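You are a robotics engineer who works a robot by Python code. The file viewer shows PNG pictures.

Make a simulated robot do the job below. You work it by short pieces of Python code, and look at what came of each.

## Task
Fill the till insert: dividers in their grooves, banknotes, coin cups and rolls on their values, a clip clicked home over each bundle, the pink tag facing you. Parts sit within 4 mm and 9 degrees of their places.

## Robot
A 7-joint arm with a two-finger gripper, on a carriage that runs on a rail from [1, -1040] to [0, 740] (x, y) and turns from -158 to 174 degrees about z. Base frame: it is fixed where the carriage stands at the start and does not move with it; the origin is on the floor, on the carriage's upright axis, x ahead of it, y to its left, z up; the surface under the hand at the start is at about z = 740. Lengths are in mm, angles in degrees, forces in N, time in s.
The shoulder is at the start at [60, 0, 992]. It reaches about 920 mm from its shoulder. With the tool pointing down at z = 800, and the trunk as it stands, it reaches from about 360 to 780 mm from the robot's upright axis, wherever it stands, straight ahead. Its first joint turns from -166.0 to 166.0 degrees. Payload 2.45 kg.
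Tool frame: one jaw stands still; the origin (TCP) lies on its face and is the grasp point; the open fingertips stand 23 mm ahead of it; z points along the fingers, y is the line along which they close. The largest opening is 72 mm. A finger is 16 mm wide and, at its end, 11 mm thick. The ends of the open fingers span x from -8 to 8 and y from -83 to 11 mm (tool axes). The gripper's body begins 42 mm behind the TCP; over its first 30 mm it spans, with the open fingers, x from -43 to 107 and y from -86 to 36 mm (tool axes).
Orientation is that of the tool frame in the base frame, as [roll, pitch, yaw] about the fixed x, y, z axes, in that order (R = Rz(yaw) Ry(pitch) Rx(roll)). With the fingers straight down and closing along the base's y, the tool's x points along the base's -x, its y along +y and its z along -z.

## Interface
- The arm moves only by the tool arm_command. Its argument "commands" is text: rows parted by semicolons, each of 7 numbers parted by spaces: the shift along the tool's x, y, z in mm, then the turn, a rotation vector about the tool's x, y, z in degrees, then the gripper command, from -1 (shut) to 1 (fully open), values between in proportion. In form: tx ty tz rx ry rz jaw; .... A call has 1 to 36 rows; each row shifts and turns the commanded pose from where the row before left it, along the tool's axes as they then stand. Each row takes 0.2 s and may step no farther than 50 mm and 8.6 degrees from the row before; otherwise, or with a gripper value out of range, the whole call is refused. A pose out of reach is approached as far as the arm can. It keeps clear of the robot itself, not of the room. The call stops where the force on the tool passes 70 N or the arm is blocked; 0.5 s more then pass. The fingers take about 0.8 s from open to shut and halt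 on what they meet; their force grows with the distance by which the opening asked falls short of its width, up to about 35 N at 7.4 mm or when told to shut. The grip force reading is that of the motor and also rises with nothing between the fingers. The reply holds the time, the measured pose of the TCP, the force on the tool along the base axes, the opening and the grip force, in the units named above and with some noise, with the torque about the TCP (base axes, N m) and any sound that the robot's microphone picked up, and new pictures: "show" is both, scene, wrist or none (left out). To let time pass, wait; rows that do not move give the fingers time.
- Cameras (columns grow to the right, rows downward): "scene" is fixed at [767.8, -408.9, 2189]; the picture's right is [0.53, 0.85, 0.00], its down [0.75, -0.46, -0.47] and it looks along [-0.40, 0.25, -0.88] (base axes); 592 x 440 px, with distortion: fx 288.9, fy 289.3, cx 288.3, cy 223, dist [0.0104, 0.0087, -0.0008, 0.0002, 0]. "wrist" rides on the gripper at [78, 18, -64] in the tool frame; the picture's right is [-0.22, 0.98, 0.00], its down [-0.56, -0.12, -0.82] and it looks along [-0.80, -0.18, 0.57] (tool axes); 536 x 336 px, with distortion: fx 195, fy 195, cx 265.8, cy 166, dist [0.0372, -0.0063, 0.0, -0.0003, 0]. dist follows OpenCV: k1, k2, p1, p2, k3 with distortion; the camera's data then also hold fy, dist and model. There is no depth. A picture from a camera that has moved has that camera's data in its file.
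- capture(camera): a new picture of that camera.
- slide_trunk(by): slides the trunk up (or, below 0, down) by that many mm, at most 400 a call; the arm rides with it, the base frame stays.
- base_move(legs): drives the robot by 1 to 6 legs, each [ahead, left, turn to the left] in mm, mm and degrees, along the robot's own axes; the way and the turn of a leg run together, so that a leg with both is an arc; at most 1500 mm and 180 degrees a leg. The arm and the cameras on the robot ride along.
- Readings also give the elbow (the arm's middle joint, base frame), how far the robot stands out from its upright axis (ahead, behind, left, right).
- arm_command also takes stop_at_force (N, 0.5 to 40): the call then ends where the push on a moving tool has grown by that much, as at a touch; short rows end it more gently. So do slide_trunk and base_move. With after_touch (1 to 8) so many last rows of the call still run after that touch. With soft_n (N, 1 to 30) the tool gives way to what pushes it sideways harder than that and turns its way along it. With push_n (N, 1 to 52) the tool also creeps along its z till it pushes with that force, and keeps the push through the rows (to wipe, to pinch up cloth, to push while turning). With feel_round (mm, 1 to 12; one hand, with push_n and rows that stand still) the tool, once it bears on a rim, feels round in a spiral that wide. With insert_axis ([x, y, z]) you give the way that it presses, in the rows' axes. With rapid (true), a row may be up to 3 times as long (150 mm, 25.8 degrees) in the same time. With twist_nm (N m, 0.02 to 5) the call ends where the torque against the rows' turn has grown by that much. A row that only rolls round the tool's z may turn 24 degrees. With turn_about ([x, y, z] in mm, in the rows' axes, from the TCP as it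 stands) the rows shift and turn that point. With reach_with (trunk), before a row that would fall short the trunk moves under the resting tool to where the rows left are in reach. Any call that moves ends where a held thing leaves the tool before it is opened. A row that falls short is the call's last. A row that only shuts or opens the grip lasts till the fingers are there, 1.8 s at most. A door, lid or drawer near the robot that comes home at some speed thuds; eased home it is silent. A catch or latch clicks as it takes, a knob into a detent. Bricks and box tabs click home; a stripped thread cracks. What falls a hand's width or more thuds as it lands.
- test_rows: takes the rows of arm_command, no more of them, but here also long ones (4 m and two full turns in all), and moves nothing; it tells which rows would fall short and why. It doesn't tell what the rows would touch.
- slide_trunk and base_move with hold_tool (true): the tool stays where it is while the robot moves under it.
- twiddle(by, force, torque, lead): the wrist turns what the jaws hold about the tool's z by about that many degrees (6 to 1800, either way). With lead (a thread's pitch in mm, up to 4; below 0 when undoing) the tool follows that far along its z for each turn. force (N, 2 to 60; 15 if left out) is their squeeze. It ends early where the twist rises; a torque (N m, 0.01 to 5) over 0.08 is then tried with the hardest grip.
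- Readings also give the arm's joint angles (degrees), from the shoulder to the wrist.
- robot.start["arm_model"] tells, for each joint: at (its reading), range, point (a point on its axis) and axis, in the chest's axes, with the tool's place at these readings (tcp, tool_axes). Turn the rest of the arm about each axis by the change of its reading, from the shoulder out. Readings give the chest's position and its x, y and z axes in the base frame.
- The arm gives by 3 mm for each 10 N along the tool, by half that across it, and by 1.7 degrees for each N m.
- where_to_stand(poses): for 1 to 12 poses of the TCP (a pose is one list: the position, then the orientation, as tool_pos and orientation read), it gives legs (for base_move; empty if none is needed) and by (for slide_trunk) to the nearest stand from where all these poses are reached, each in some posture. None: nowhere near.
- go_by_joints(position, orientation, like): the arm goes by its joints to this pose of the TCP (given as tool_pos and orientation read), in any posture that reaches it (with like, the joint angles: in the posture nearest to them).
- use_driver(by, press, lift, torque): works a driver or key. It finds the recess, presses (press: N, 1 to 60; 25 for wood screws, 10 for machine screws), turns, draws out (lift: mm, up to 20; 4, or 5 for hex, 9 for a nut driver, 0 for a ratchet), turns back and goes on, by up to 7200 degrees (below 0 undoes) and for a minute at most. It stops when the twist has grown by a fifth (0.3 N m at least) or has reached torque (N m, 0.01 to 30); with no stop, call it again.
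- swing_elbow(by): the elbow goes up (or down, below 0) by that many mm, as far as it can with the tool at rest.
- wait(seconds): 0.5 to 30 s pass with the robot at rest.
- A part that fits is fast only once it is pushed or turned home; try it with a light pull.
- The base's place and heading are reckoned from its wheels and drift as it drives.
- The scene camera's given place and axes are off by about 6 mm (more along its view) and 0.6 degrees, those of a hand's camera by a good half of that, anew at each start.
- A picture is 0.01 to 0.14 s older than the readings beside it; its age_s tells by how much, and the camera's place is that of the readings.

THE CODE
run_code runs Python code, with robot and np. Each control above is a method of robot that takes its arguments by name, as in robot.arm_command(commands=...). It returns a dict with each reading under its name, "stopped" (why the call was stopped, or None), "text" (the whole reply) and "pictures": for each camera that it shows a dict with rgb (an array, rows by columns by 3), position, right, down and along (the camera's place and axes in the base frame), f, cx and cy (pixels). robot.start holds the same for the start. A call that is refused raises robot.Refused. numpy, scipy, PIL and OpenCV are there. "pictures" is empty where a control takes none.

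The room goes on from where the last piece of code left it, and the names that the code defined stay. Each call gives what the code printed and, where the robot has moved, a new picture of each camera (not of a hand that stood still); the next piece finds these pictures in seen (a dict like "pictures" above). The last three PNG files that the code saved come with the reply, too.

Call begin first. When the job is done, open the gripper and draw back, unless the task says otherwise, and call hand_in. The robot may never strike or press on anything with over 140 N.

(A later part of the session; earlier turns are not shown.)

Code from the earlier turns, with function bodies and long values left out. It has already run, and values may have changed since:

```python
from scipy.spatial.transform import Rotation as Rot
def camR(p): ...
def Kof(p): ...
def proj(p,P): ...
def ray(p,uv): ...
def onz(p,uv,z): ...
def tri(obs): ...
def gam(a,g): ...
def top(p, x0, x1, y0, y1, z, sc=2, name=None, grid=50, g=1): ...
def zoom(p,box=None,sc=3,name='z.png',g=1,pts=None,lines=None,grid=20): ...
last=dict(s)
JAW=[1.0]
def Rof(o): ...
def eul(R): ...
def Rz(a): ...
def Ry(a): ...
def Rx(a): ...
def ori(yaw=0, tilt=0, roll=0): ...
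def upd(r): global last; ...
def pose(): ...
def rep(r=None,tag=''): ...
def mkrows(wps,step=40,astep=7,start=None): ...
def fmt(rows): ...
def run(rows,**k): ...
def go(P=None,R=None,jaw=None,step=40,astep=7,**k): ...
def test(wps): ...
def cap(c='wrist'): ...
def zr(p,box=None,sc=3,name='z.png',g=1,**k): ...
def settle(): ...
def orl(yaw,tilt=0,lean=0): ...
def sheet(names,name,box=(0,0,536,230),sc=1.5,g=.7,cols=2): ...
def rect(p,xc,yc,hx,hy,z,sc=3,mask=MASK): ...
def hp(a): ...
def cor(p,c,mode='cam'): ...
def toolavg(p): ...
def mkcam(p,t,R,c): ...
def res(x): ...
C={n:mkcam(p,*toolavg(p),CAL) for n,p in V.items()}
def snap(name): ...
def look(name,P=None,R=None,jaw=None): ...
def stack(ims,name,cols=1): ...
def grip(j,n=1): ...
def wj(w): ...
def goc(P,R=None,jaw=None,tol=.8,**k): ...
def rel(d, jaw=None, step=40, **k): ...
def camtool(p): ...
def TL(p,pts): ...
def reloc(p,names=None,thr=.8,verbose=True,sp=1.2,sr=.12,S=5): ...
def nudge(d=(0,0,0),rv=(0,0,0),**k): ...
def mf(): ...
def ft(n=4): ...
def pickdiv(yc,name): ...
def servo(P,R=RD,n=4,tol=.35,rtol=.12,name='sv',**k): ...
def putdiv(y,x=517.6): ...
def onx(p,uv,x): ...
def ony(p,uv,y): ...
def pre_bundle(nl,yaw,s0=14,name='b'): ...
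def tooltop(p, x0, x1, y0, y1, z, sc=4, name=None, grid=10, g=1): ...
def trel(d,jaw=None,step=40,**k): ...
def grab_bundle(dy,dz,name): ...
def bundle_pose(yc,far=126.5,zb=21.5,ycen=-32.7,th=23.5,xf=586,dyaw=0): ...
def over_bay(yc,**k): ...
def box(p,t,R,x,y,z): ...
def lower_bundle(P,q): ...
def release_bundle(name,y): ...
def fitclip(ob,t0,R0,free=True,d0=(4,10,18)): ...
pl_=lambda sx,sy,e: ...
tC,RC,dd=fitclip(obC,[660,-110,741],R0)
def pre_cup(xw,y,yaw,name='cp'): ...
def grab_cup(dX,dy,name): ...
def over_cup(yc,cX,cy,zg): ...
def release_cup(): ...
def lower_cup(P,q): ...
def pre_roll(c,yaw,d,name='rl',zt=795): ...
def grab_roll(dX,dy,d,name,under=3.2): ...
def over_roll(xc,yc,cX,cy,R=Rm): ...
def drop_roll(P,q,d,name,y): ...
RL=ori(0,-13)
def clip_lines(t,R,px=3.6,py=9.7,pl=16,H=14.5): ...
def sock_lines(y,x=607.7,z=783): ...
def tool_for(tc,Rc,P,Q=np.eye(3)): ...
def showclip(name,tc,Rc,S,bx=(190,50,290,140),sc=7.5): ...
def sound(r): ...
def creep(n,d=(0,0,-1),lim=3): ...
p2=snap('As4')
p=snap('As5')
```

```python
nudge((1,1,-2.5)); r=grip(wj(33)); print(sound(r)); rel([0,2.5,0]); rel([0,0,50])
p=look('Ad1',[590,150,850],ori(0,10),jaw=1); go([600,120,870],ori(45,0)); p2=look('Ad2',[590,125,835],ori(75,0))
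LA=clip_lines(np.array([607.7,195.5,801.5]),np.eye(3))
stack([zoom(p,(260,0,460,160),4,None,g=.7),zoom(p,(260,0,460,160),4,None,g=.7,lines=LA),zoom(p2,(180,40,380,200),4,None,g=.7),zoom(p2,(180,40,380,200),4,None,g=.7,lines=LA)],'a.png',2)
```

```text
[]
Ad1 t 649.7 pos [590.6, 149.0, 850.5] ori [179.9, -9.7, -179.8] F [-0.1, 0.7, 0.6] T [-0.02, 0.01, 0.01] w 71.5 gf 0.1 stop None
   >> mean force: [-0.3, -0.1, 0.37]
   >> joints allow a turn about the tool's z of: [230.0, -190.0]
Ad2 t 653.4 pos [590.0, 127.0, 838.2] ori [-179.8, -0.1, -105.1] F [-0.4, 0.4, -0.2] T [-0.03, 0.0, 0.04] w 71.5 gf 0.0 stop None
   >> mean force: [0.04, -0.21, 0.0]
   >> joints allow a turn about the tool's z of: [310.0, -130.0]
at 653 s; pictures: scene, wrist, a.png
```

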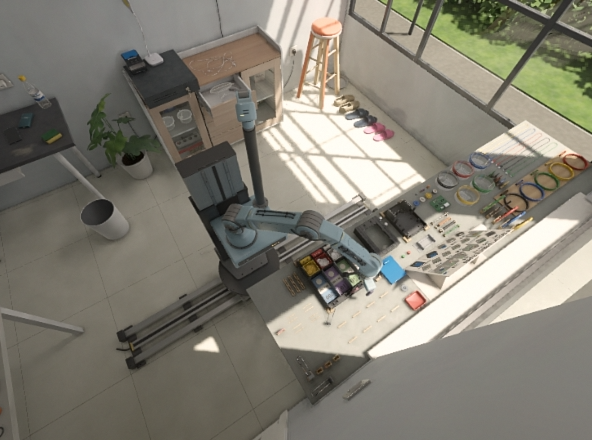

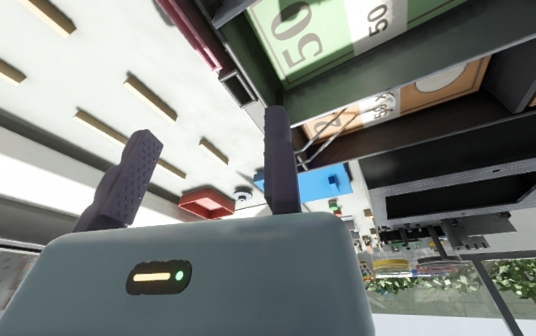

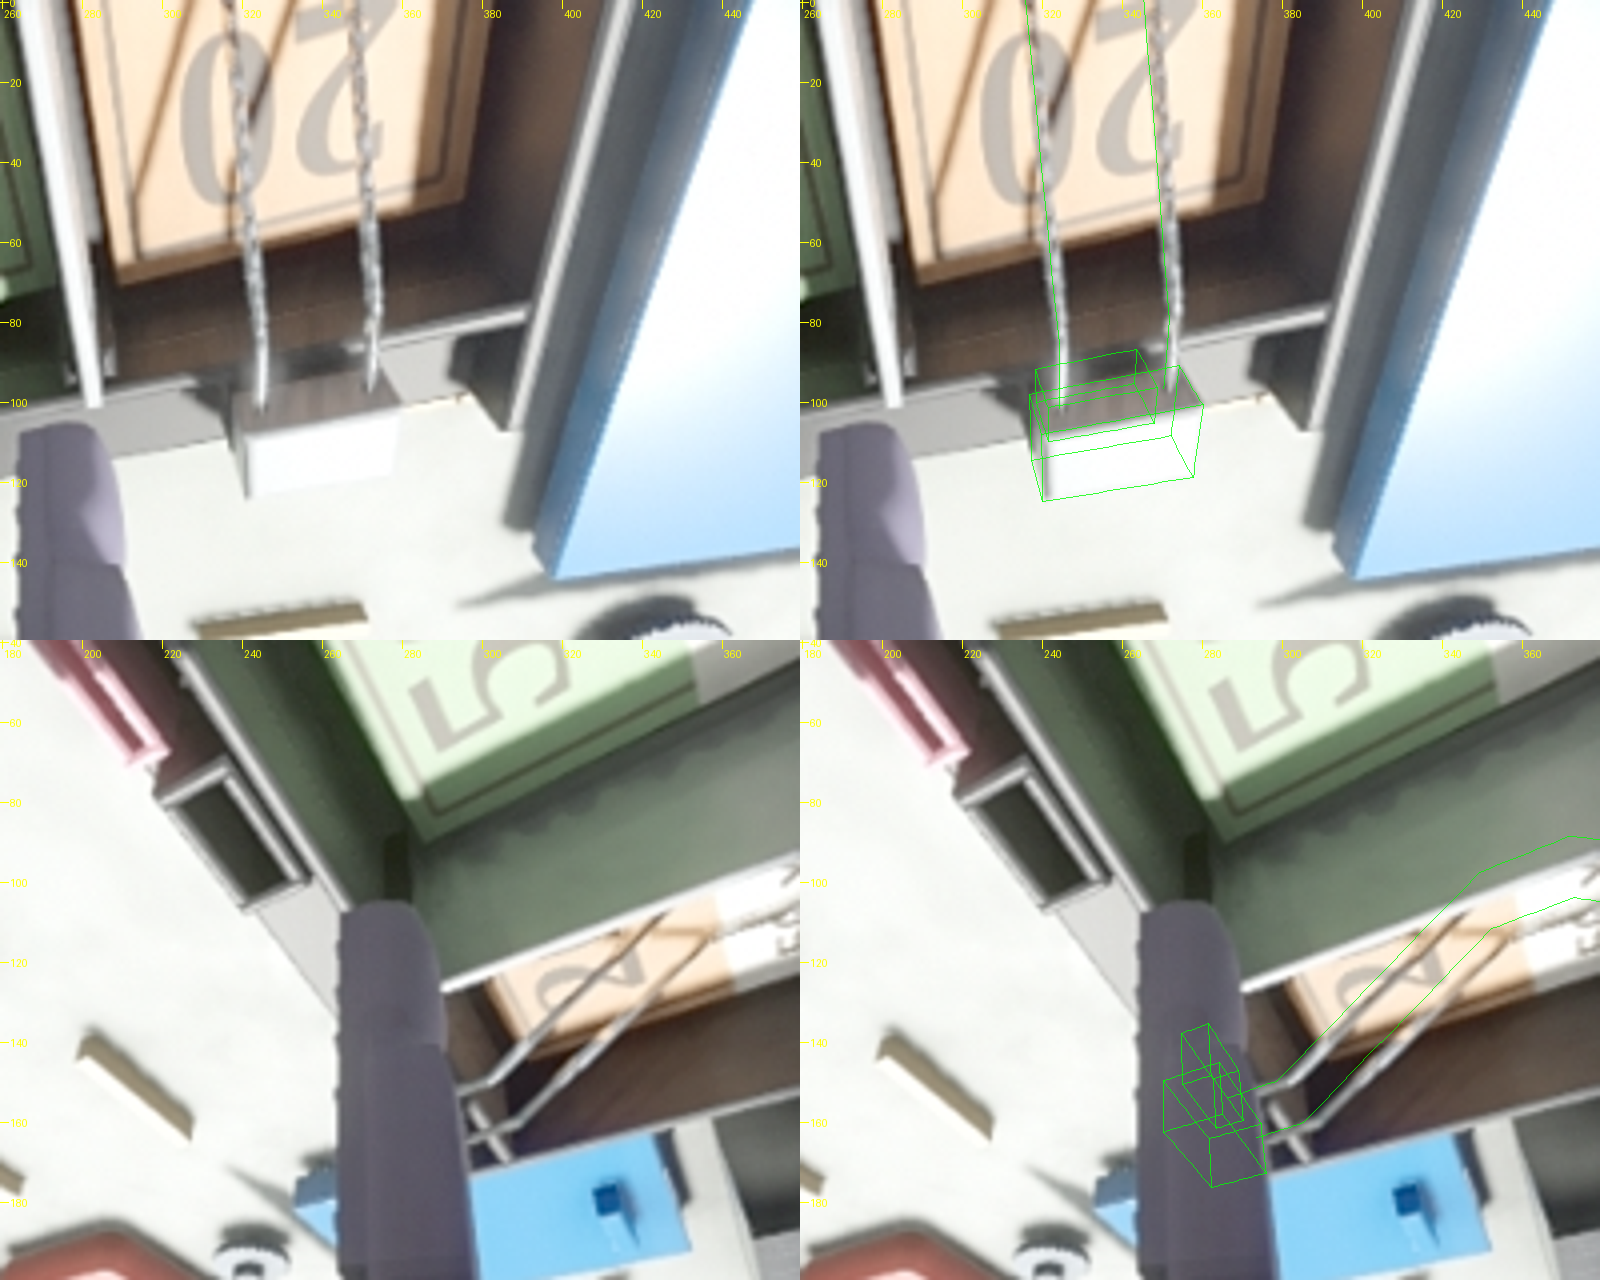

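```python
go([640,130,850],ori(90,0),jaw=wj(30)); p=look('Ad3',[660,150,815],ori(105,-15))
LA=clip_lines(np.array([607.7,195.5,801]),np.eye(3))+sock_lines(195.5)
uv=proj(p,[607.7,195.5,790]); b=(int(uv[0])-50,int(uv[1])-55,int(uv[0])+70,int(uv[1])+45)
stack([zoom(p,b,6.5,None,g=.7),zoom(p,b,6.5,None,g=.7,lines=LA)],'a.png',2)
```

```text
Ad3 t 656.2 pos [660.4, 151.7, 813.7] ori [-179.7, 15.3, -74.7] F [0.5, 0.0, -0.2] T [-0.01, 0.0, -0.02] w 30.1 gf 0.0 stop None
   >> mean force: [0.29, -0.53, 0.44]
   >> joints allow a turn about the tool's z of: [300.0, -80.0]
at 656 s; pictures: scene, wrist, a.png
```

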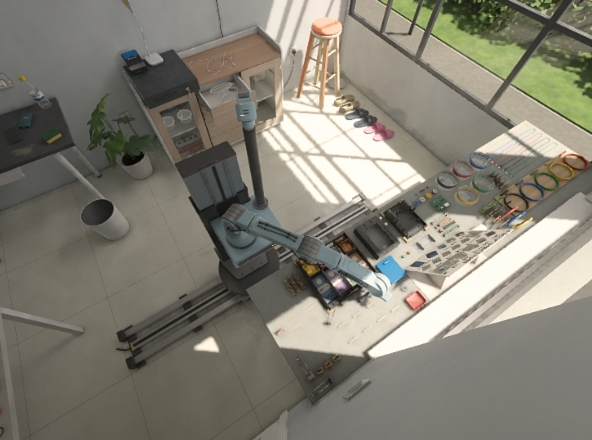

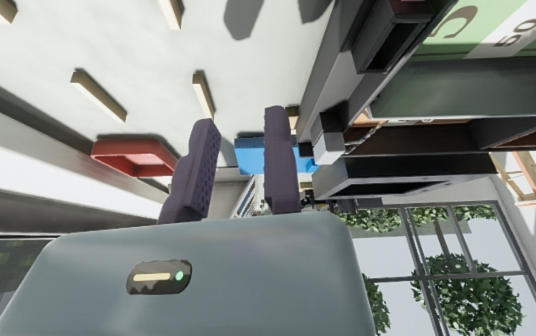

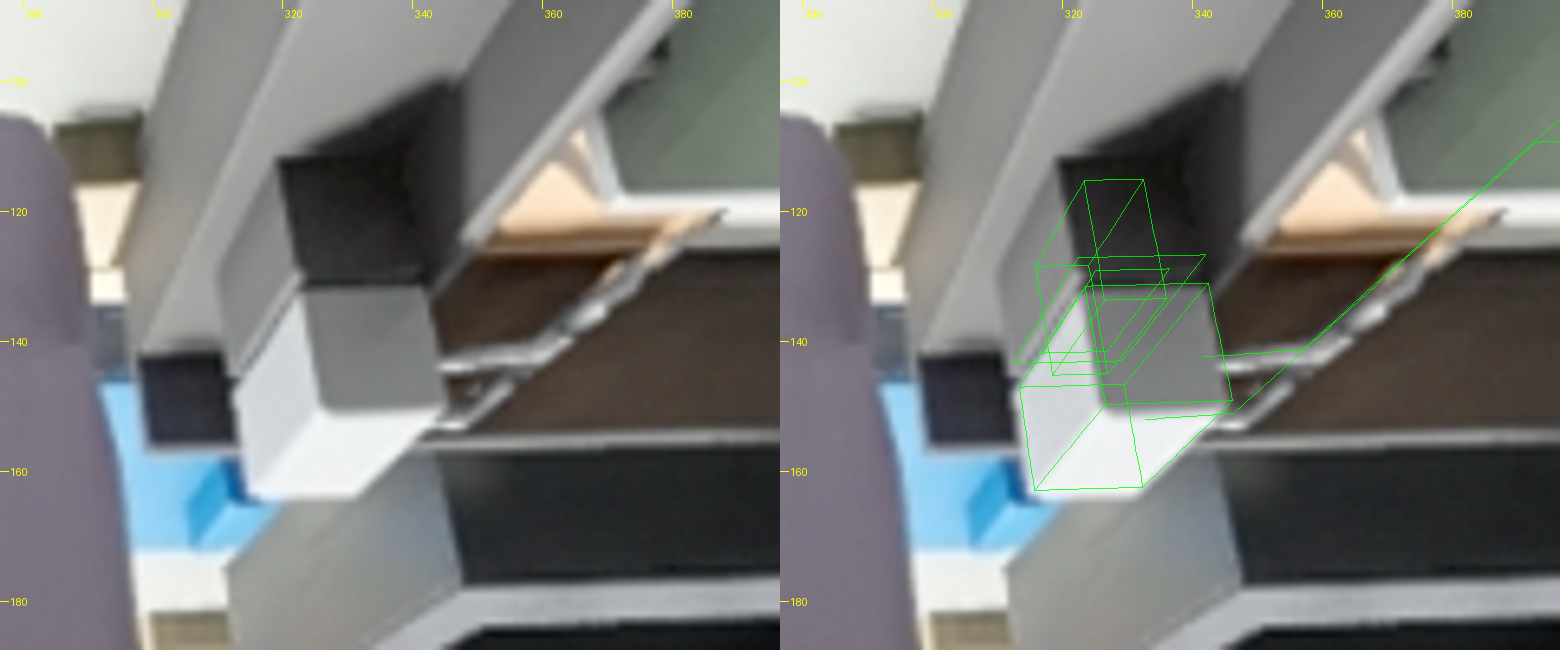

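```python
go([650,120,880],ori(90,0)); go([680,-100,900],ori(0,0)); go([750,-300,870],RL,jaw=wj(33)); p=look('B1',[800,-301,826],RL)
LB=clip_lines(np.array([804.8,-316.9,795.3]),np.eye(3))
stack([zoom(p,(180,50,290,140),7,None,g=.7,grid=5,lines=l) for l in (None,LB)],'a.png',2); print(p['tool'][0])
```

```text
B1 t 663.5 pos [798.2, -301.5, 825.5] ori [179.9, 13.1, 180.0] F [-0.4, -0.2, -1.4] T [-0.04, 0.02, -0.04] w 33.1 gf 0.1 stop None
   >> mean force: [0.06, 0.22, -0.23]
   >> joints allow a turn about the tool's z of: [230.0, -160.0]
[ 798.53788417 -301.48422758  825.1657776 ]
at 664 s; pictures: scene, wrist, a.png
```

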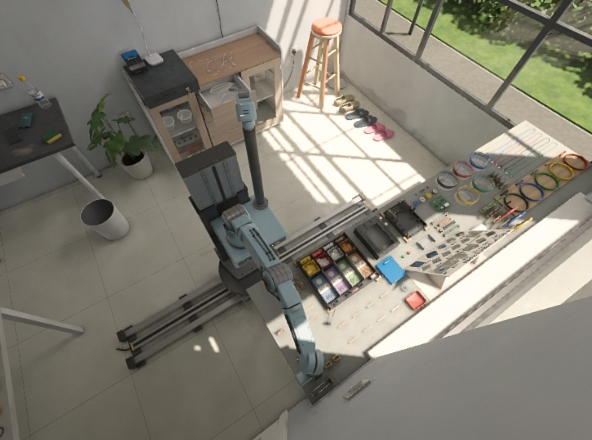

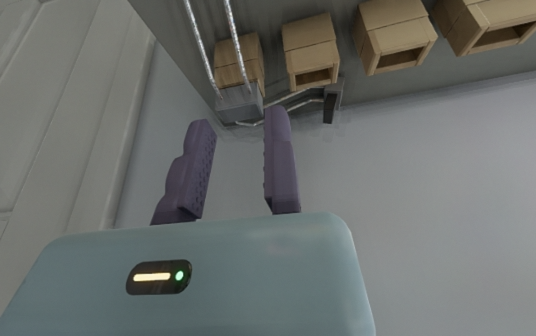

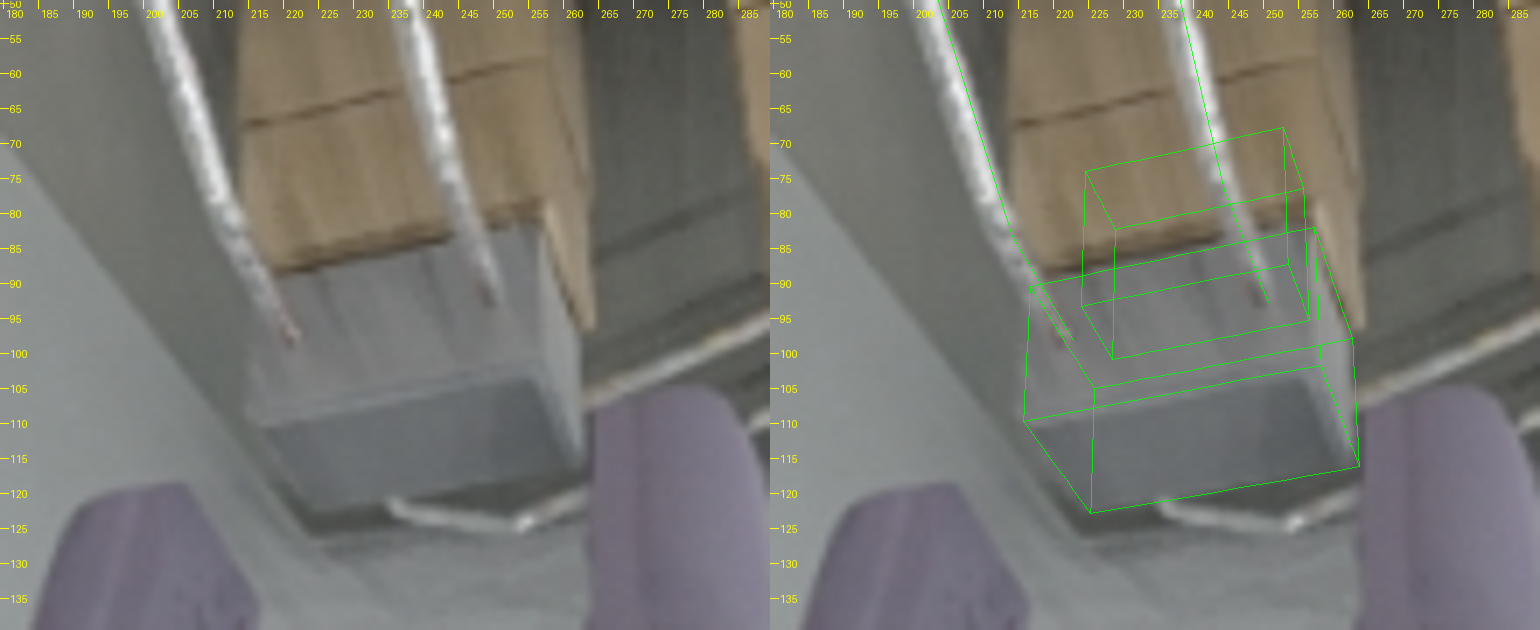

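```python
rel([1.6,0,-4]); r=rel([0,0,-14.4],step=3,stop_at_force=3); settle(); p=snap('B2'); print(np.round(p['tool'][0],1))
if not r['stopped']:
    rel([0,-3.3,0]); grip(wj(28)); grip(-1); ft(2); p=snap('Bg'); print(np.round(p['tool'][0],1),last['gripper_width'])
    r=rel([0,0,24],step=3,stop_at_force=6); ft(1)
    if not r['stopped']:
        rel([-30,0,50]); tg,Rg=C['Bg']['tool']; tcB=Rg.T@(np.array([804.8,0,795.3])-tg); tcB[1]=-12.1; RcB=Rg.T; print(np.round(tcB,1))
        P,R=tool_for(tcB,RcB,[607.4,119,865]); go([700,-200,890],R); go([640,0,890],R); go(P,R); P,R=tool_for(tcB,RcB,[607.4,119,830]); go(P,R,step=15); settle()
        p=showclip('Bs1',tcB,RcB,[607.7,118.5],bx=(190,50,290,150))
```

```text
[ 800.6 -300.6  807.8]
  pos [798.9, -304.4, 809.7] F [ 0.4 -1.5  0.2] T [-0.055  0.005 -0.015]
[ 798.9 -304.6  808.4] 24.8
  pos [800.3, -304.8, 832.6] F [-0.1 -0.  -0.1] T [ 0.   -0.01  0.04]
[ -3.2 -12.1  14.2]
tip [608.5 118.7 800. ] rot [ 0.05  0.08 -0.03]
at 678 s; pictures: scene, wrist, a.png
```

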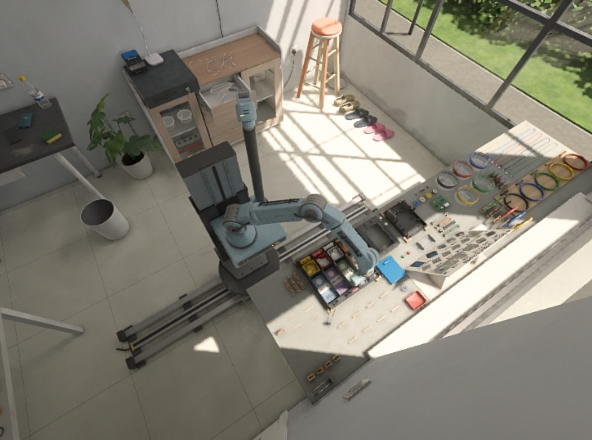

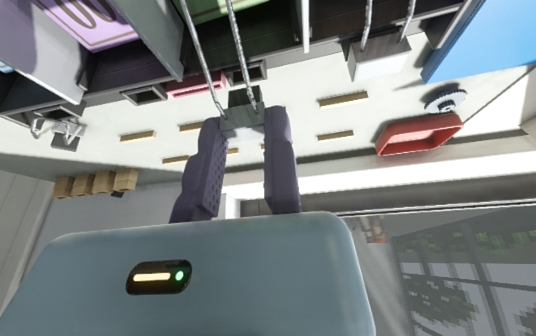

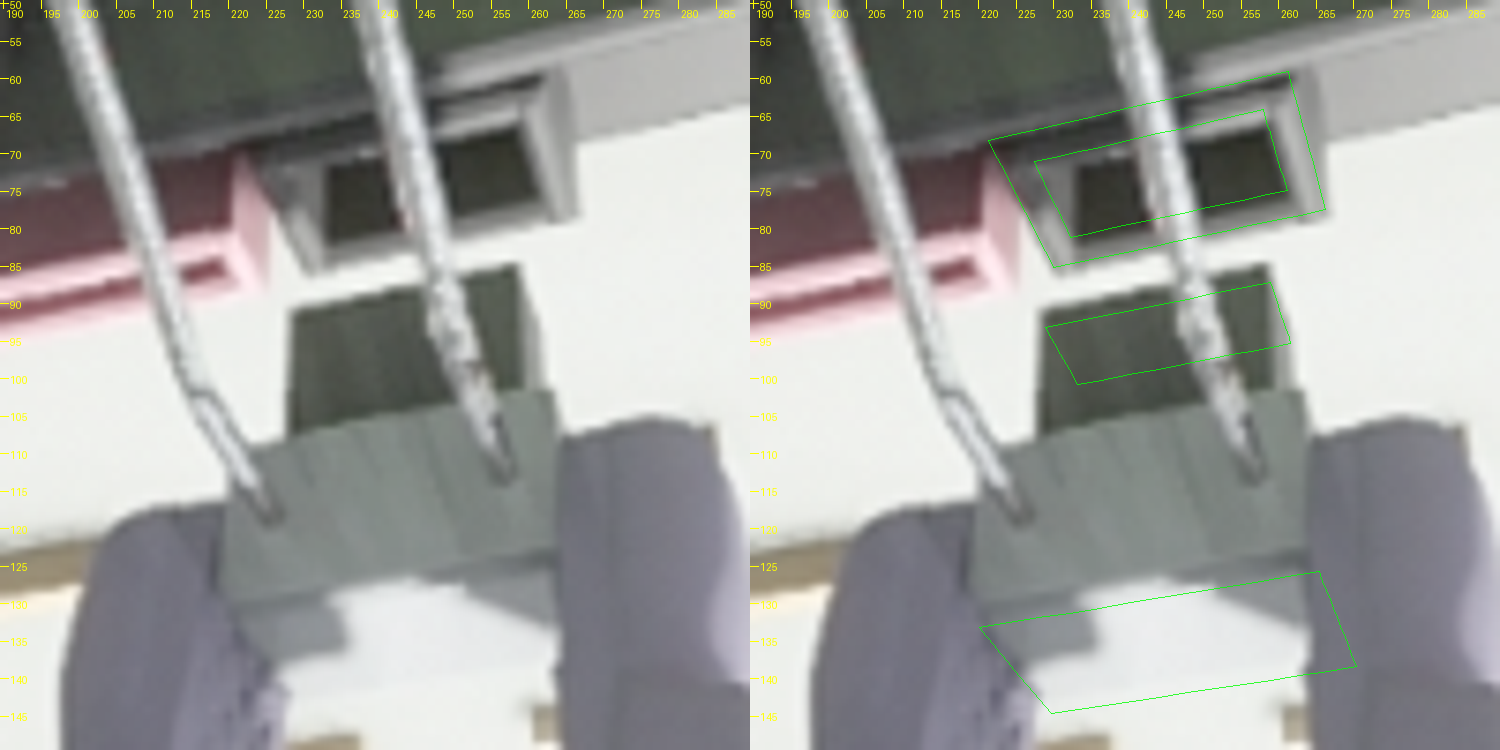

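```python
ZS=784.5
S=np.mean([onz(p,uv,ZS) for uv in [(221.3,69.3),(261.5,59.7),(266.5,78),(230.5,86)]],0); tcB=np.array([-.9,-12.2,13.3])
t,R=p['tool']; tip=t+R@(tcB+RcB@np.array([0,0,-30.5])); print(np.round(S,1),np.round(tip,1))
rel(S+[0,0,2.5]-tip); settle()
def sock_lines(y,x=607.7,z=784.5):
    return [box(None,np.array([x,y,z]),np.eye(3),(-7.3,7.3),(-13.2,13.2),(0,0))[0],box(None,np.array([x,y,z]),np.eye(3),(-4.3,4.3),(-10.3,10.3),(0,0))[0]]
p=showclip('Bs2',tcB,RcB,S)
def insert(nmax=26,lim=10):
    for i in range(nmax):
        p,R=pose(); r=run([list(R.T@np.array([0,0,-1.]))+[0,0,0,JAW[0]]]+[[0,0,0,0,0,0,JAW[0]]]*3)
        F=np.array(r.get('mean force',r['contact_force'])); s_=sound(r); print(r['tool_pos'],np.round(F,1),r['ft_torque'],s_)
        if s_ or F[2]>lim: return s_
        if F[2]<2.5 and np.linalg.norm(F[:2])>2: nudge(np.r_[F[:2]*.3,0])
        if F[2]>4 and i<8: return None
```

```text
[607.  118.9 784.5] [606.1 118.6 800.4]
tip [607.3 119.3 787. ] rot [ 0.12  0.12 -0.1 ]
at 679 s; pictures: scene, wrist, a.png
```

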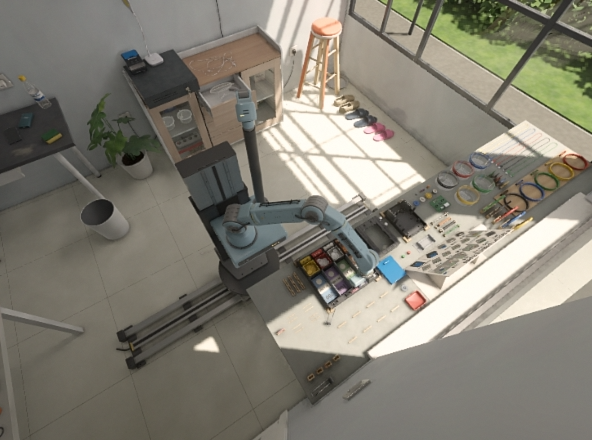

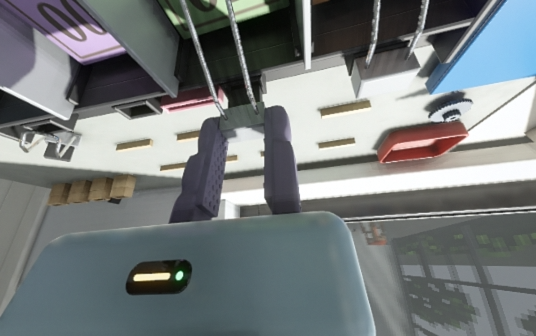

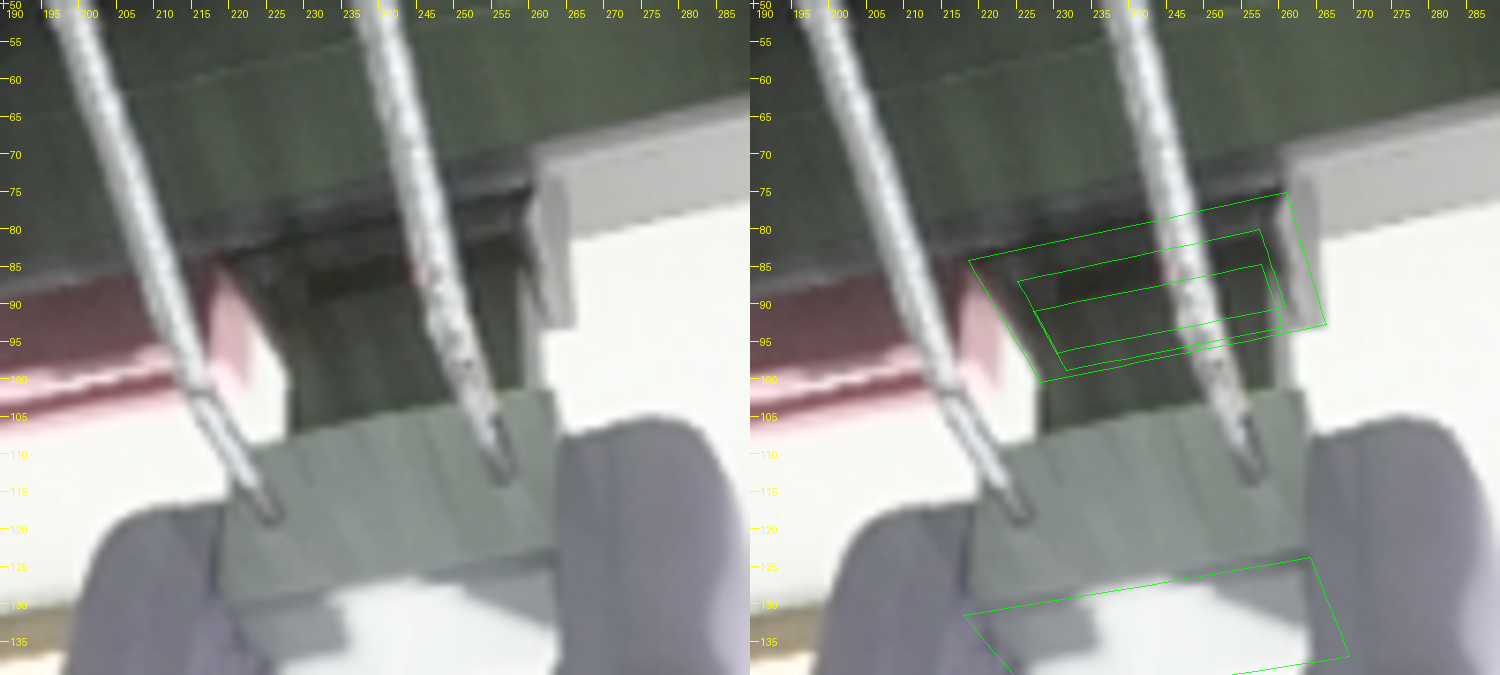

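```python
nudge((-.3,-.9,0)); s_=insert()
```

```text
[603.5, 130.7, 830.1] [-0.5  0.   1. ] [-0.05, 0.01, 0.0] []
[603.3, 130.9, 829.9] [0.  0.8 2.4] [-0.04, -0.01, 0.01] []
[603.3, 130.4, 826.8] [-2.2 -0.2  1.3] [0.02, 0.11, -0.02] []
[602.6, 132.0, 826.2] [-1.2  0.2  0.5] [0.02, 0.04, -0.04] []
[602.0, 131.2, 825.3] [-1.6 -0.4 -0. ] [-0.02, 0.1, -0.02] []
[603.5, 131.8, 824.7] [-1.1 -0.4 -0.1] [-0.04, -0.01, -0.01] []
[603.3, 131.7, 823.2] [-0.4  0.   0.1] [-0.02, 0.01, 0.03] []
[603.6, 131.4, 822.9] [-2.1 -0.1 -0.2] [0.04, 0.1, -0.02] []
[602.0, 131.7, 821.6] [-0.9 -0.1  0.3] [0.01, 0.02, -0.02] []
[602.5, 130.1, 820.1] [ 0.4 -0.4 -0.1] [-0.03, 0.0, 0.0] []
[603.1, 130.2, 819.3] [-1.8  0.6 -0. ] [0.0, 0.07, -0.04] []
[603.5, 131.4, 818.1] [-1.4  1.4  1.3] [0.02, 0.13, -0.02] []
[603.4, 131.5, 818.0] [-0.1  1.1  2.1] [0.01, 0.16, 0.0] []
[603.5, 131.5, 817.7] [1.  0.9 4.4] [-0.01, 0.28, -0.02] []
[604.1, 132.0, 816.2] [ 0.6 -0.2  4.8] [-0.08, 0.39, -0.04] ['heard: snap']
at 694 s; pictures: scene, wrist
```

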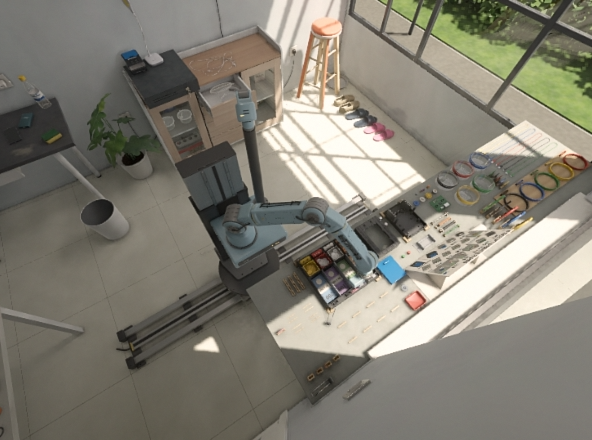

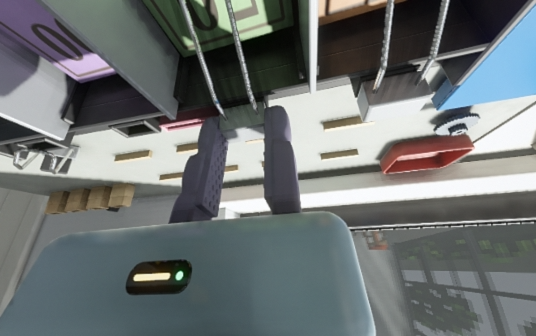

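```python
F=creep(3,lim=8.5)
def pulltest():
    z0=last['tool_pos'][2]
    for i in range(10):
        F=creep(1,(0,0,1.3),lim=99)
        if F[2]<-3: break
    print('rise',last['tool_pos'][2]-z0); nudge((0,0,-2))
pulltest()
r=grip(wj(32)); rel([0,2.5,0]); rel([0,0,60])
print(test([([600,0,900],ori(0,0)),([640,-100,900],ori(-80,0)),([660,-110,880],ori(-143,-10)),([672,-112,800],ori(-143,-28)),([672,-112,778],ori(-143,-28))]))
print(test([([600,0,900],ori(0,0)),([514,-310,900],ori(-90,0)),([514,-310,850],ori(-90,55)),([514,-312,766],ori(-90,55))]))
print(test([([600,0,900],ori(0,0)),([503,-260,900],ori(90,0)),([503,-260,850],ori(90,57)),([503,-260,766],ori(90,57)),([503,-260,900],ori(90,57)),([600,30,900],ori(90,-33)),([600,30,810],ori(90,-33)),([600,-45,810],ori(90,-33))]))
print(test([([750,-250,900],ori(0,-25)),([852,-245,820],ori(0,-25)),([852,-245,778],ori(0,-25))]))
```

```text
[604.2, 131.9, 816.1] [1.7 1.4 4.7] [-0.11, 0.36, 0.01] []
[604.3, 131.9, 816.1] [1.  1.  7.1] [-0.11, 0.33, 0.03] []
[604.2, 131.9, 816.1] [0.9 1.  8.8] [-0.12, 0.35, 0.01] []
[604.2, 131.9, 816.1] [3.3 0.9 4.8] [-0.06, 0.34, 0.03] []
[604.2, 131.9, 816.1] [0.9 1.5 2.7] [-0.1, 0.29, -0.01] []
[604.2, 131.9, 816.1] [1.  1.4 0.6] [-0.04, 0.23, 0.05] []
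[604.2, 131.9, 816.1] [ 1.   0.8 -2.5] [-0.01, 0.07, 0.02] []
[604.2, 131.9, 816.1] [-0.5  0.3 -7.2] [-0.02, 0.15, 0.07] []
rise 0.0
every row is in reach
every row is in reach
every row is in reach
every row is in reach
at 705 s; pictures: scene, wrist
```

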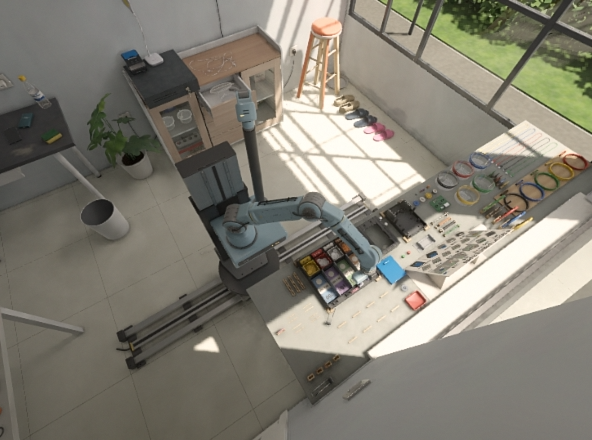

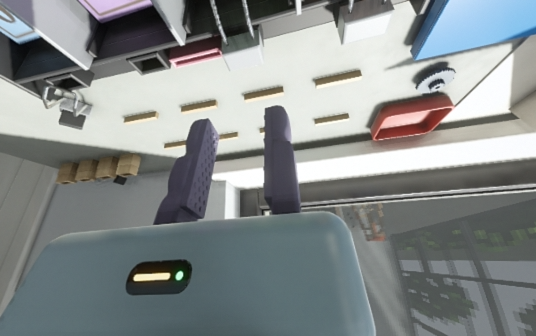

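```python
def plug_grip(t,Rc,lam,gap,back=0):
    s_,c_=np.sin(np.radians(lam)),np.cos(np.radians(lam))
    Rct=np.array([[0,-c_,s_],[1,0,0],[0,s_,c_]]).T
    tipc=np.array([3.6-.7+gap,2.5,-14.5-8*s_-1.7]); return t+Rc@(tipc-(23+back)*Rct[:,2]),Rc@Rct
tC2=tC+RC@np.array([0,0,-1.5])
go([600,0,900],ori(0,0),jaw=wj(16)); go([640,-100,900],ori(-80,0))
P,R=plug_grip(tC2,RC,28,3.5,back=70); go(P+[0,0,20],R); p0=look('Cp0',P,R)
P,R=plug_grip(tC2,RC,28,3.5,back=25); p=look('Cp1',P,R)
LC=clip_lines(tC2,RC)
stack([zoom(q,(190,40,300,140),7,None,g=1,grid=5,lines=l) for q in (p0,p) for l in (None,LC)],'a.png',2)
```

```text
Cp0 t 712.4 pos [699.9, -103.0, 861.3] ori [-171.8, 24.6, 48.2] F [-0.7, -0.6, 0.7] T [0.02, -0.01, 0.01] w 15.4 gf 0.0 stop None
   >> mean force: [0.04, -0.16, -0.24]
   >> joints allow a turn about the tool's z of: [90.0, -260.0]
Cp1 t 714.5 pos [689.5, -114.2, 805.9] ori [-172.7, 28.4, 40.2] F [0.5, 0.9, 0.0] T [0.02, 0.0, 0.01] w 15.4 gf 0.0 stop None
   >> mean force: [-0.15, 0.28, -0.05]
   >> joints allow a turn about the tool's z of: [80.0, -260.0]
at 715 s; pictures: scene, wrist, a.png
```

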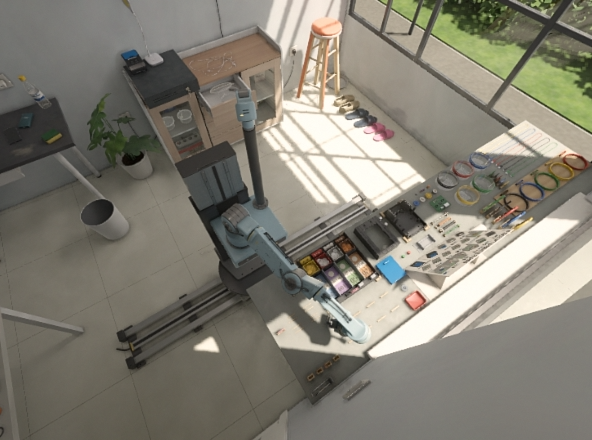

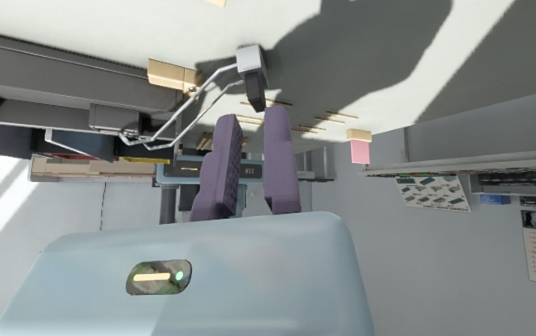

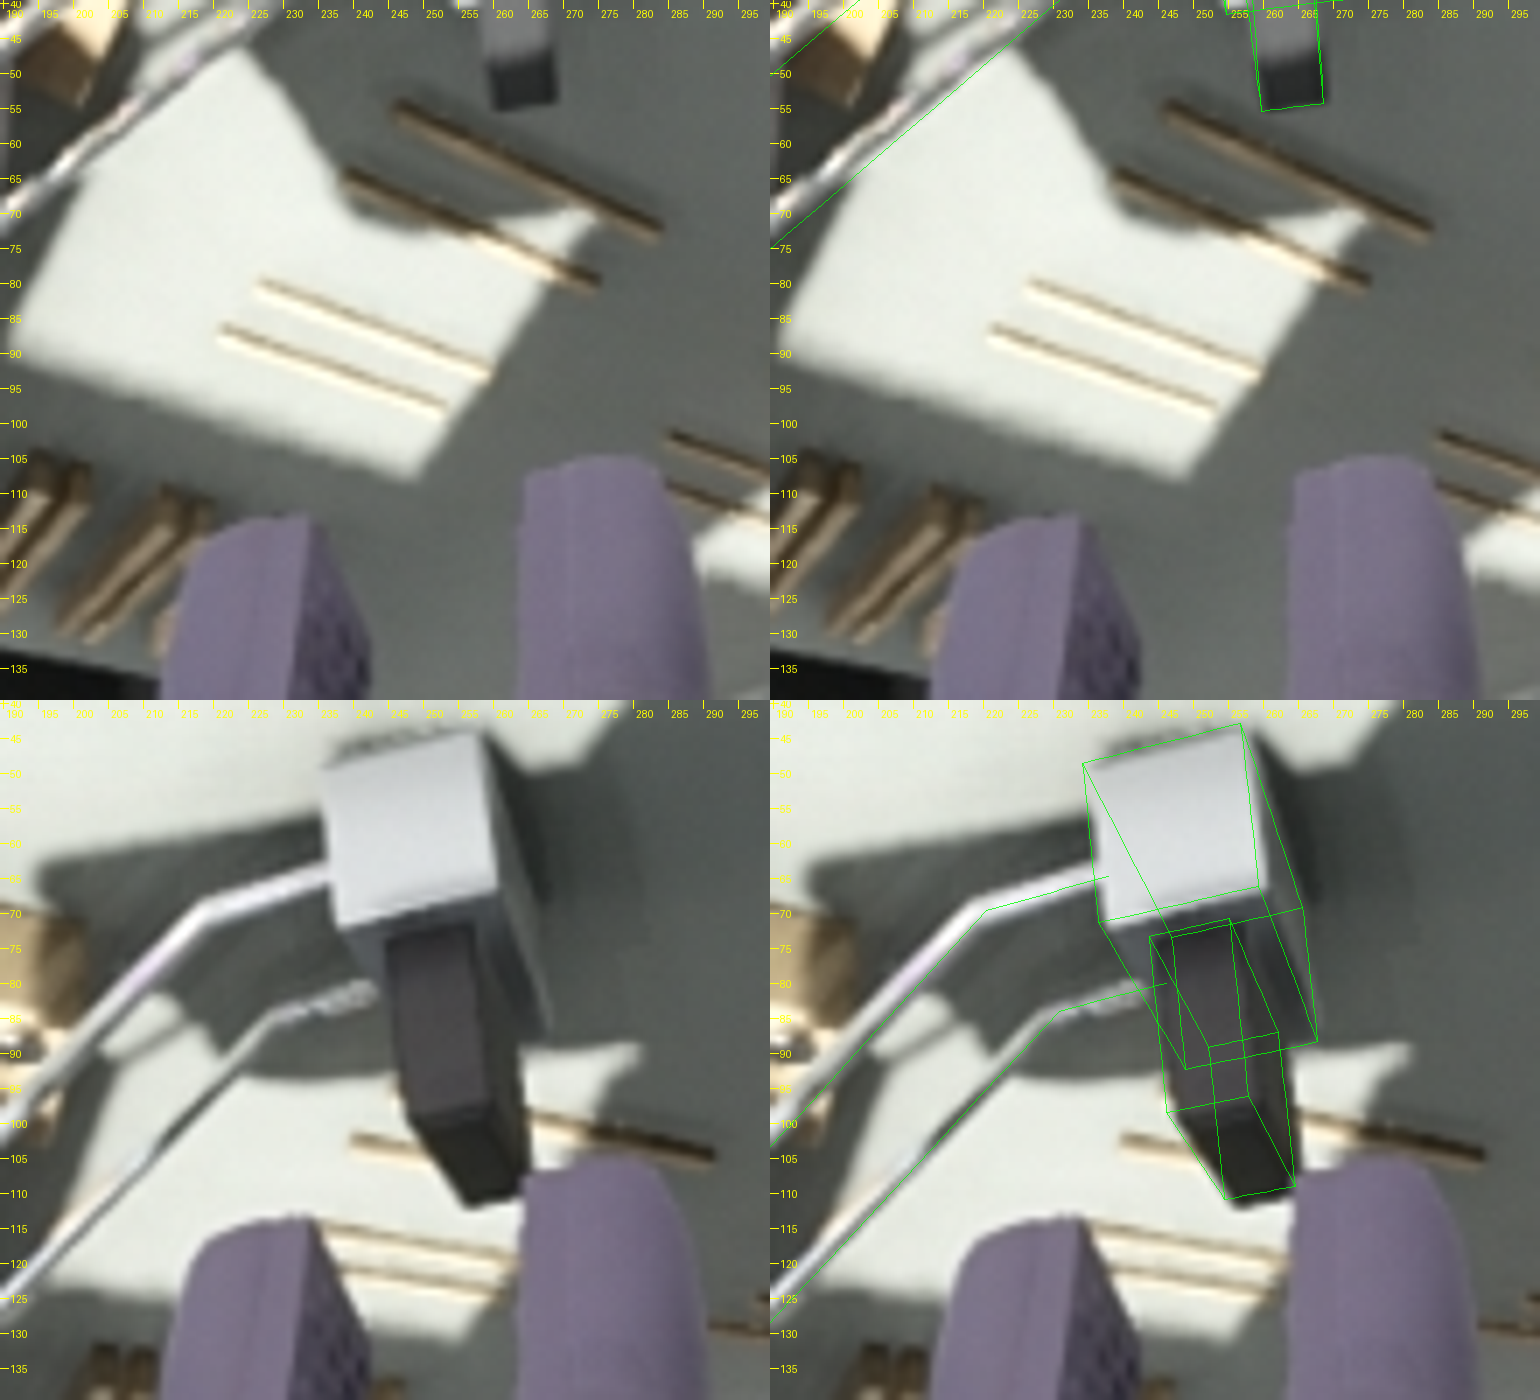

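```python
t,Rq=p['tool']; tC3=tC2+Rq@np.array([-.3,.8,-.3])
P,R=plug_grip(tC3,RC,28,3.7,back=0); print(np.round(P,1),np.round(Rq.T@(P-t),1),np.round(Rot.from_matrix(R@Rq.T).as_rotvec(degrees=True),2))
d=Rq.T@(P-t); trel([d[0],d[1],8]); r=trel([0,0,d[2]-8],step=3,stop_at_force=2.5); settle(); p=snap('Cp2'); print(np.round(p['tool'][0],1))
stack([zoom(p,(190,55,300,155),7,None,g=.8,grid=5,lines=l) for l in (None,clip_lines(tC3,RC))],'a.png',2)
```

```text
[ 678.6 -120.1  780.8] [ 0.7  0.9 26.8] [ 0.23 -0.03  0.12]
[ 687.5 -114.4  794.9]
at 717 s; pictures: scene, wrist, a.png
```

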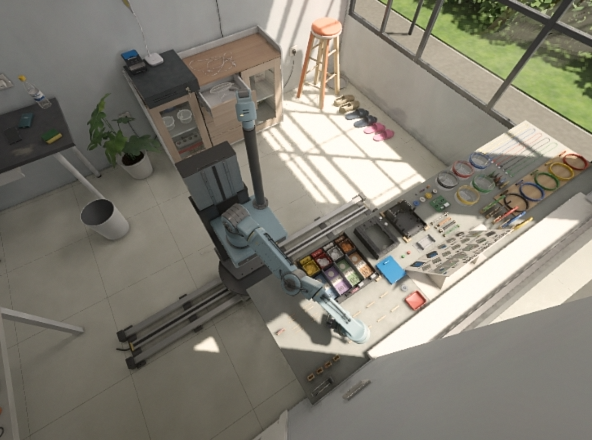

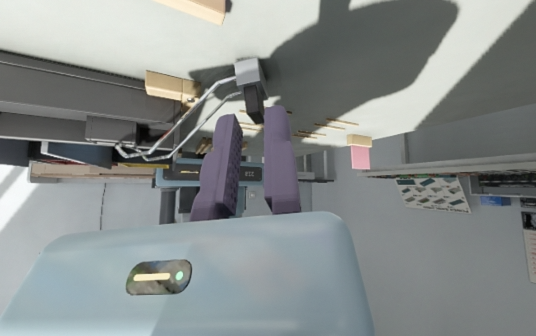

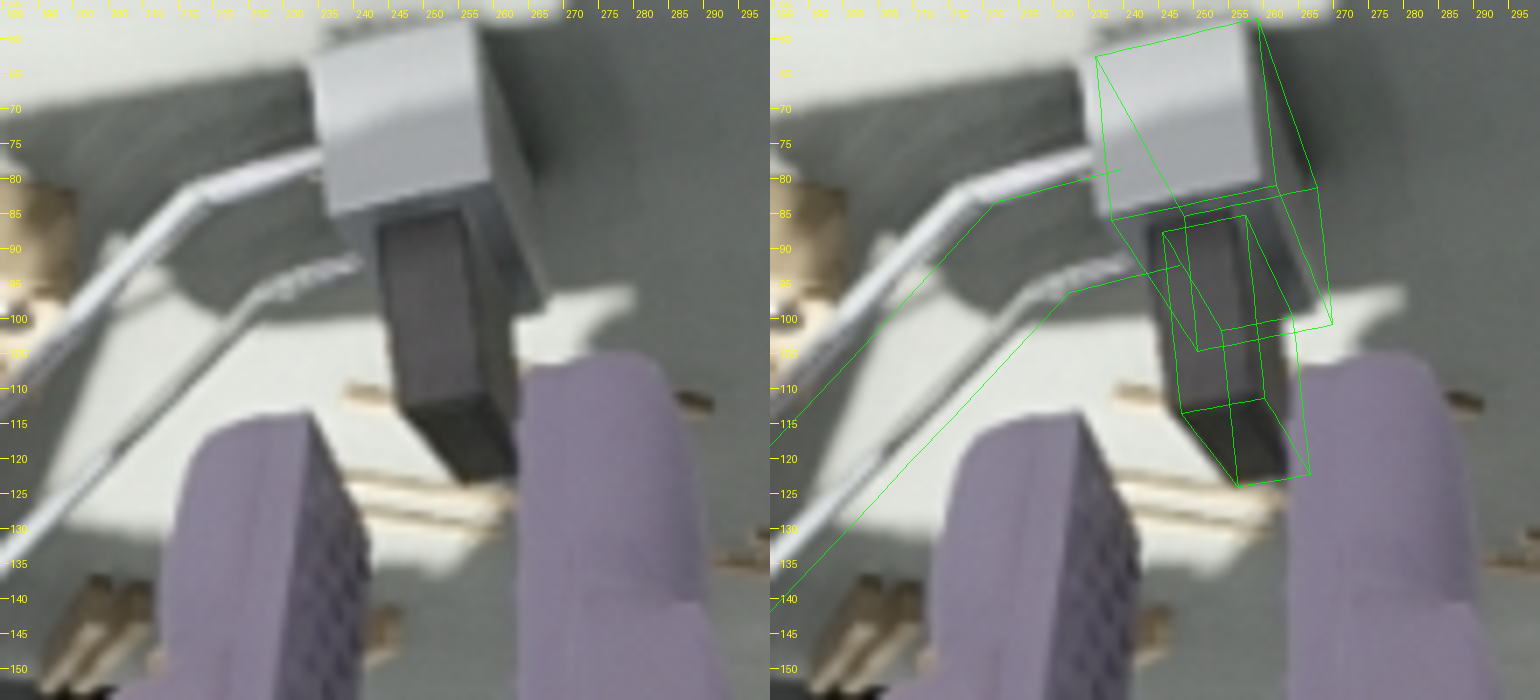

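```python
print(last['text'])
print(pose())
print(robot.start['arm_model'])
import inspect
```

```text
time_s: 716.8
tool_pos: [687.4, -114.8, 796.2]
orientation: [-172.7, 28.4, 40.2]
contact_force: [-0.1, -0.6, -0.4]
mean force: [0.41, 0.01, 0.17]
ft_torque: [-0.01, 0.0, -0.01]
gripper_width: 15.4
gripper_force: 0.2
joint angles: [-14.2, 92.5, -47.7, 1.5, -24.2, 154.1, 88.0]
elbow: [457.7, -176.8, 949.5]
joints allow a turn about the tool's z of: [80.0, -270.0]
trunk travel left (down, up): [-474.0, 116.0]
robot x, y, heading: [-0.3, -246.3, -0.3]
stands out: [837.0, 228.0, 1199.0, 1001.0]
chest position: [0.6, -249.3, 992.0]
chest axes: [[1.0, -0.0015, 0.0], [0.0015, 1.0, 0.0], [0.0, 0.0, 1.0]]
(array([ 687.4, -114.8,  796.2]), array([[ 0.67187209,  0.59406588, -0.44235012],
       [ 0.56777593, -0.79661327, -0.20745549],
       [-0.47562421, -0.1117722 , -0.87251853]]))
{'at': [41.14, 11.94, -2.27, 104.25, -20.55, 75.23, -64.67], 'range': [[-164.0, 164.0], [-84.0, 118.0], [-147.0, 147.0], [2.0, 147.0], [-164.0, 164.0], [-164.0, 164.0], [-172.0, 172.0]], 'point': [[60.0, 0.0, -168.4], [60.0, 0.0, 0.0], [79.0, -16.6, 119.1], [150.4, -81.0, 389.2], [230.3, -156.6, 377.8], [373.6, -293.0, 280.5], [373.6, -293.0, 210.5]], 'axis': [[0.0, 0.0, -1.0], [0.6579, 0.7531, 0.0], [0.1558, -0.1361, 0.9784], [0.6866, 0.727, -0.0082], [0.6499, -0.6188, -0.4412], [0.7827, 0.3704, -0.5002], [0.0001, -0.0001, -1.0]], 'slides': [False, False, False, False, False, False, False], 'tcp': [373.6, -293.0, 98.9], 'tool_axes': [[-1.0, 0.0, -0.0001], [0.0, 1.0, -0.0001], [0.0001, -0.0001, -1.0]]}
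at 717 s; pictures: none, as the robot has not moved
```

```python
def eul(R): return list(Rot.from_matrix(R).as_euler('xyz',degrees=True))
Pg,Rg=plug_grip(tC2,RC,28,3.7)
print(Pg,eul(Rg),tC2,tC3,RC)
print(test([(Pg,Rg,None)]))
ps=[list(Pg)+eul(Rg),list(Pg+[0,0,40])+eul(Rg),list(Pg-25*Rg[:,2])+eul(Rg)]
r=robot.where_to_stand(poses=[[float(x) for x in p] for p in ps]); print(r['text'] if isinstance(r,dict) else r)
for l in (28,24,20,15):
    P_,R_=plug_grip(tC2,RC,l,3.7); print(l,P_,test([(P_,R_,None)]))
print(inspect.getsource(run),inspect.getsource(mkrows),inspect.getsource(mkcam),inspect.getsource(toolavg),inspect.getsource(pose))
```

```text
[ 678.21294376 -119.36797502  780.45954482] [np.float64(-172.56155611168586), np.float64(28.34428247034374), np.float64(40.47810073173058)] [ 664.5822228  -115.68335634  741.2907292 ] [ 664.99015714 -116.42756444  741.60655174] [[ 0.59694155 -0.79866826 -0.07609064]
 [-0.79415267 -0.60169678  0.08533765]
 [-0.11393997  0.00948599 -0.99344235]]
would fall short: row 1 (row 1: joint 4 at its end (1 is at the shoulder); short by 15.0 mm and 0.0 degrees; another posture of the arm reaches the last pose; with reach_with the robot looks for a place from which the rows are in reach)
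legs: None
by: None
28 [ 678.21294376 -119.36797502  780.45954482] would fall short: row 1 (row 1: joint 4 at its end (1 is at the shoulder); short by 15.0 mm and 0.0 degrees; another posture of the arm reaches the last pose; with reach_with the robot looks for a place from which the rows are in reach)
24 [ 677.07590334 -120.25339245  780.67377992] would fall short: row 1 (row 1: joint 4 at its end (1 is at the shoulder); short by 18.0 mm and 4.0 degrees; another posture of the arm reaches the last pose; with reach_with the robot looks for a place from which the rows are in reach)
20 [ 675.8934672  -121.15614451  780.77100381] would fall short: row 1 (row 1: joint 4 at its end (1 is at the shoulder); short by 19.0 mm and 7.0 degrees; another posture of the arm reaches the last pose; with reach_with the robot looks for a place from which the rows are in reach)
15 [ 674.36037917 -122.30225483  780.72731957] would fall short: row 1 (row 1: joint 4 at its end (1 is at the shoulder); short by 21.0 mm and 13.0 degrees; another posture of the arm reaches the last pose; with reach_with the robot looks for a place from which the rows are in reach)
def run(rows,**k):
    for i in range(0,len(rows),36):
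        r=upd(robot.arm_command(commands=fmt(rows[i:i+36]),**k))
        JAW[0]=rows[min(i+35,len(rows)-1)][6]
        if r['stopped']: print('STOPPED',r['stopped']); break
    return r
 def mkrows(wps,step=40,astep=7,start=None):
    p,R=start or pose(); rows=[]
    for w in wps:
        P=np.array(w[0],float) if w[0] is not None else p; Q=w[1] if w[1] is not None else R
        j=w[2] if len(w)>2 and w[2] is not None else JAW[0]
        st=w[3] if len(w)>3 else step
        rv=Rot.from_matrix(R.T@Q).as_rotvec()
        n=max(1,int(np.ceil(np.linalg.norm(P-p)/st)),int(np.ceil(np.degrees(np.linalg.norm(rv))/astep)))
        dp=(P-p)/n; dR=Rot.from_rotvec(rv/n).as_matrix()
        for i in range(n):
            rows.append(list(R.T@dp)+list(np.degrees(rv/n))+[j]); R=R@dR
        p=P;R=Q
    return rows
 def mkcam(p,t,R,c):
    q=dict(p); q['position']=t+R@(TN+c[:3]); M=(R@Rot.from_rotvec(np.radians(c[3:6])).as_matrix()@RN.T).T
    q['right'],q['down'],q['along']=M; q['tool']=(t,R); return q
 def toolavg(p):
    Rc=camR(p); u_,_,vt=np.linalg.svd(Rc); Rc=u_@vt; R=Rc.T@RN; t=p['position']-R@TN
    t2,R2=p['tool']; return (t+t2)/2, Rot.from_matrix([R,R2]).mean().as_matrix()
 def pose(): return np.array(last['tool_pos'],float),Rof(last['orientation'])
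at 717 s; pictures: scene, wrist
```

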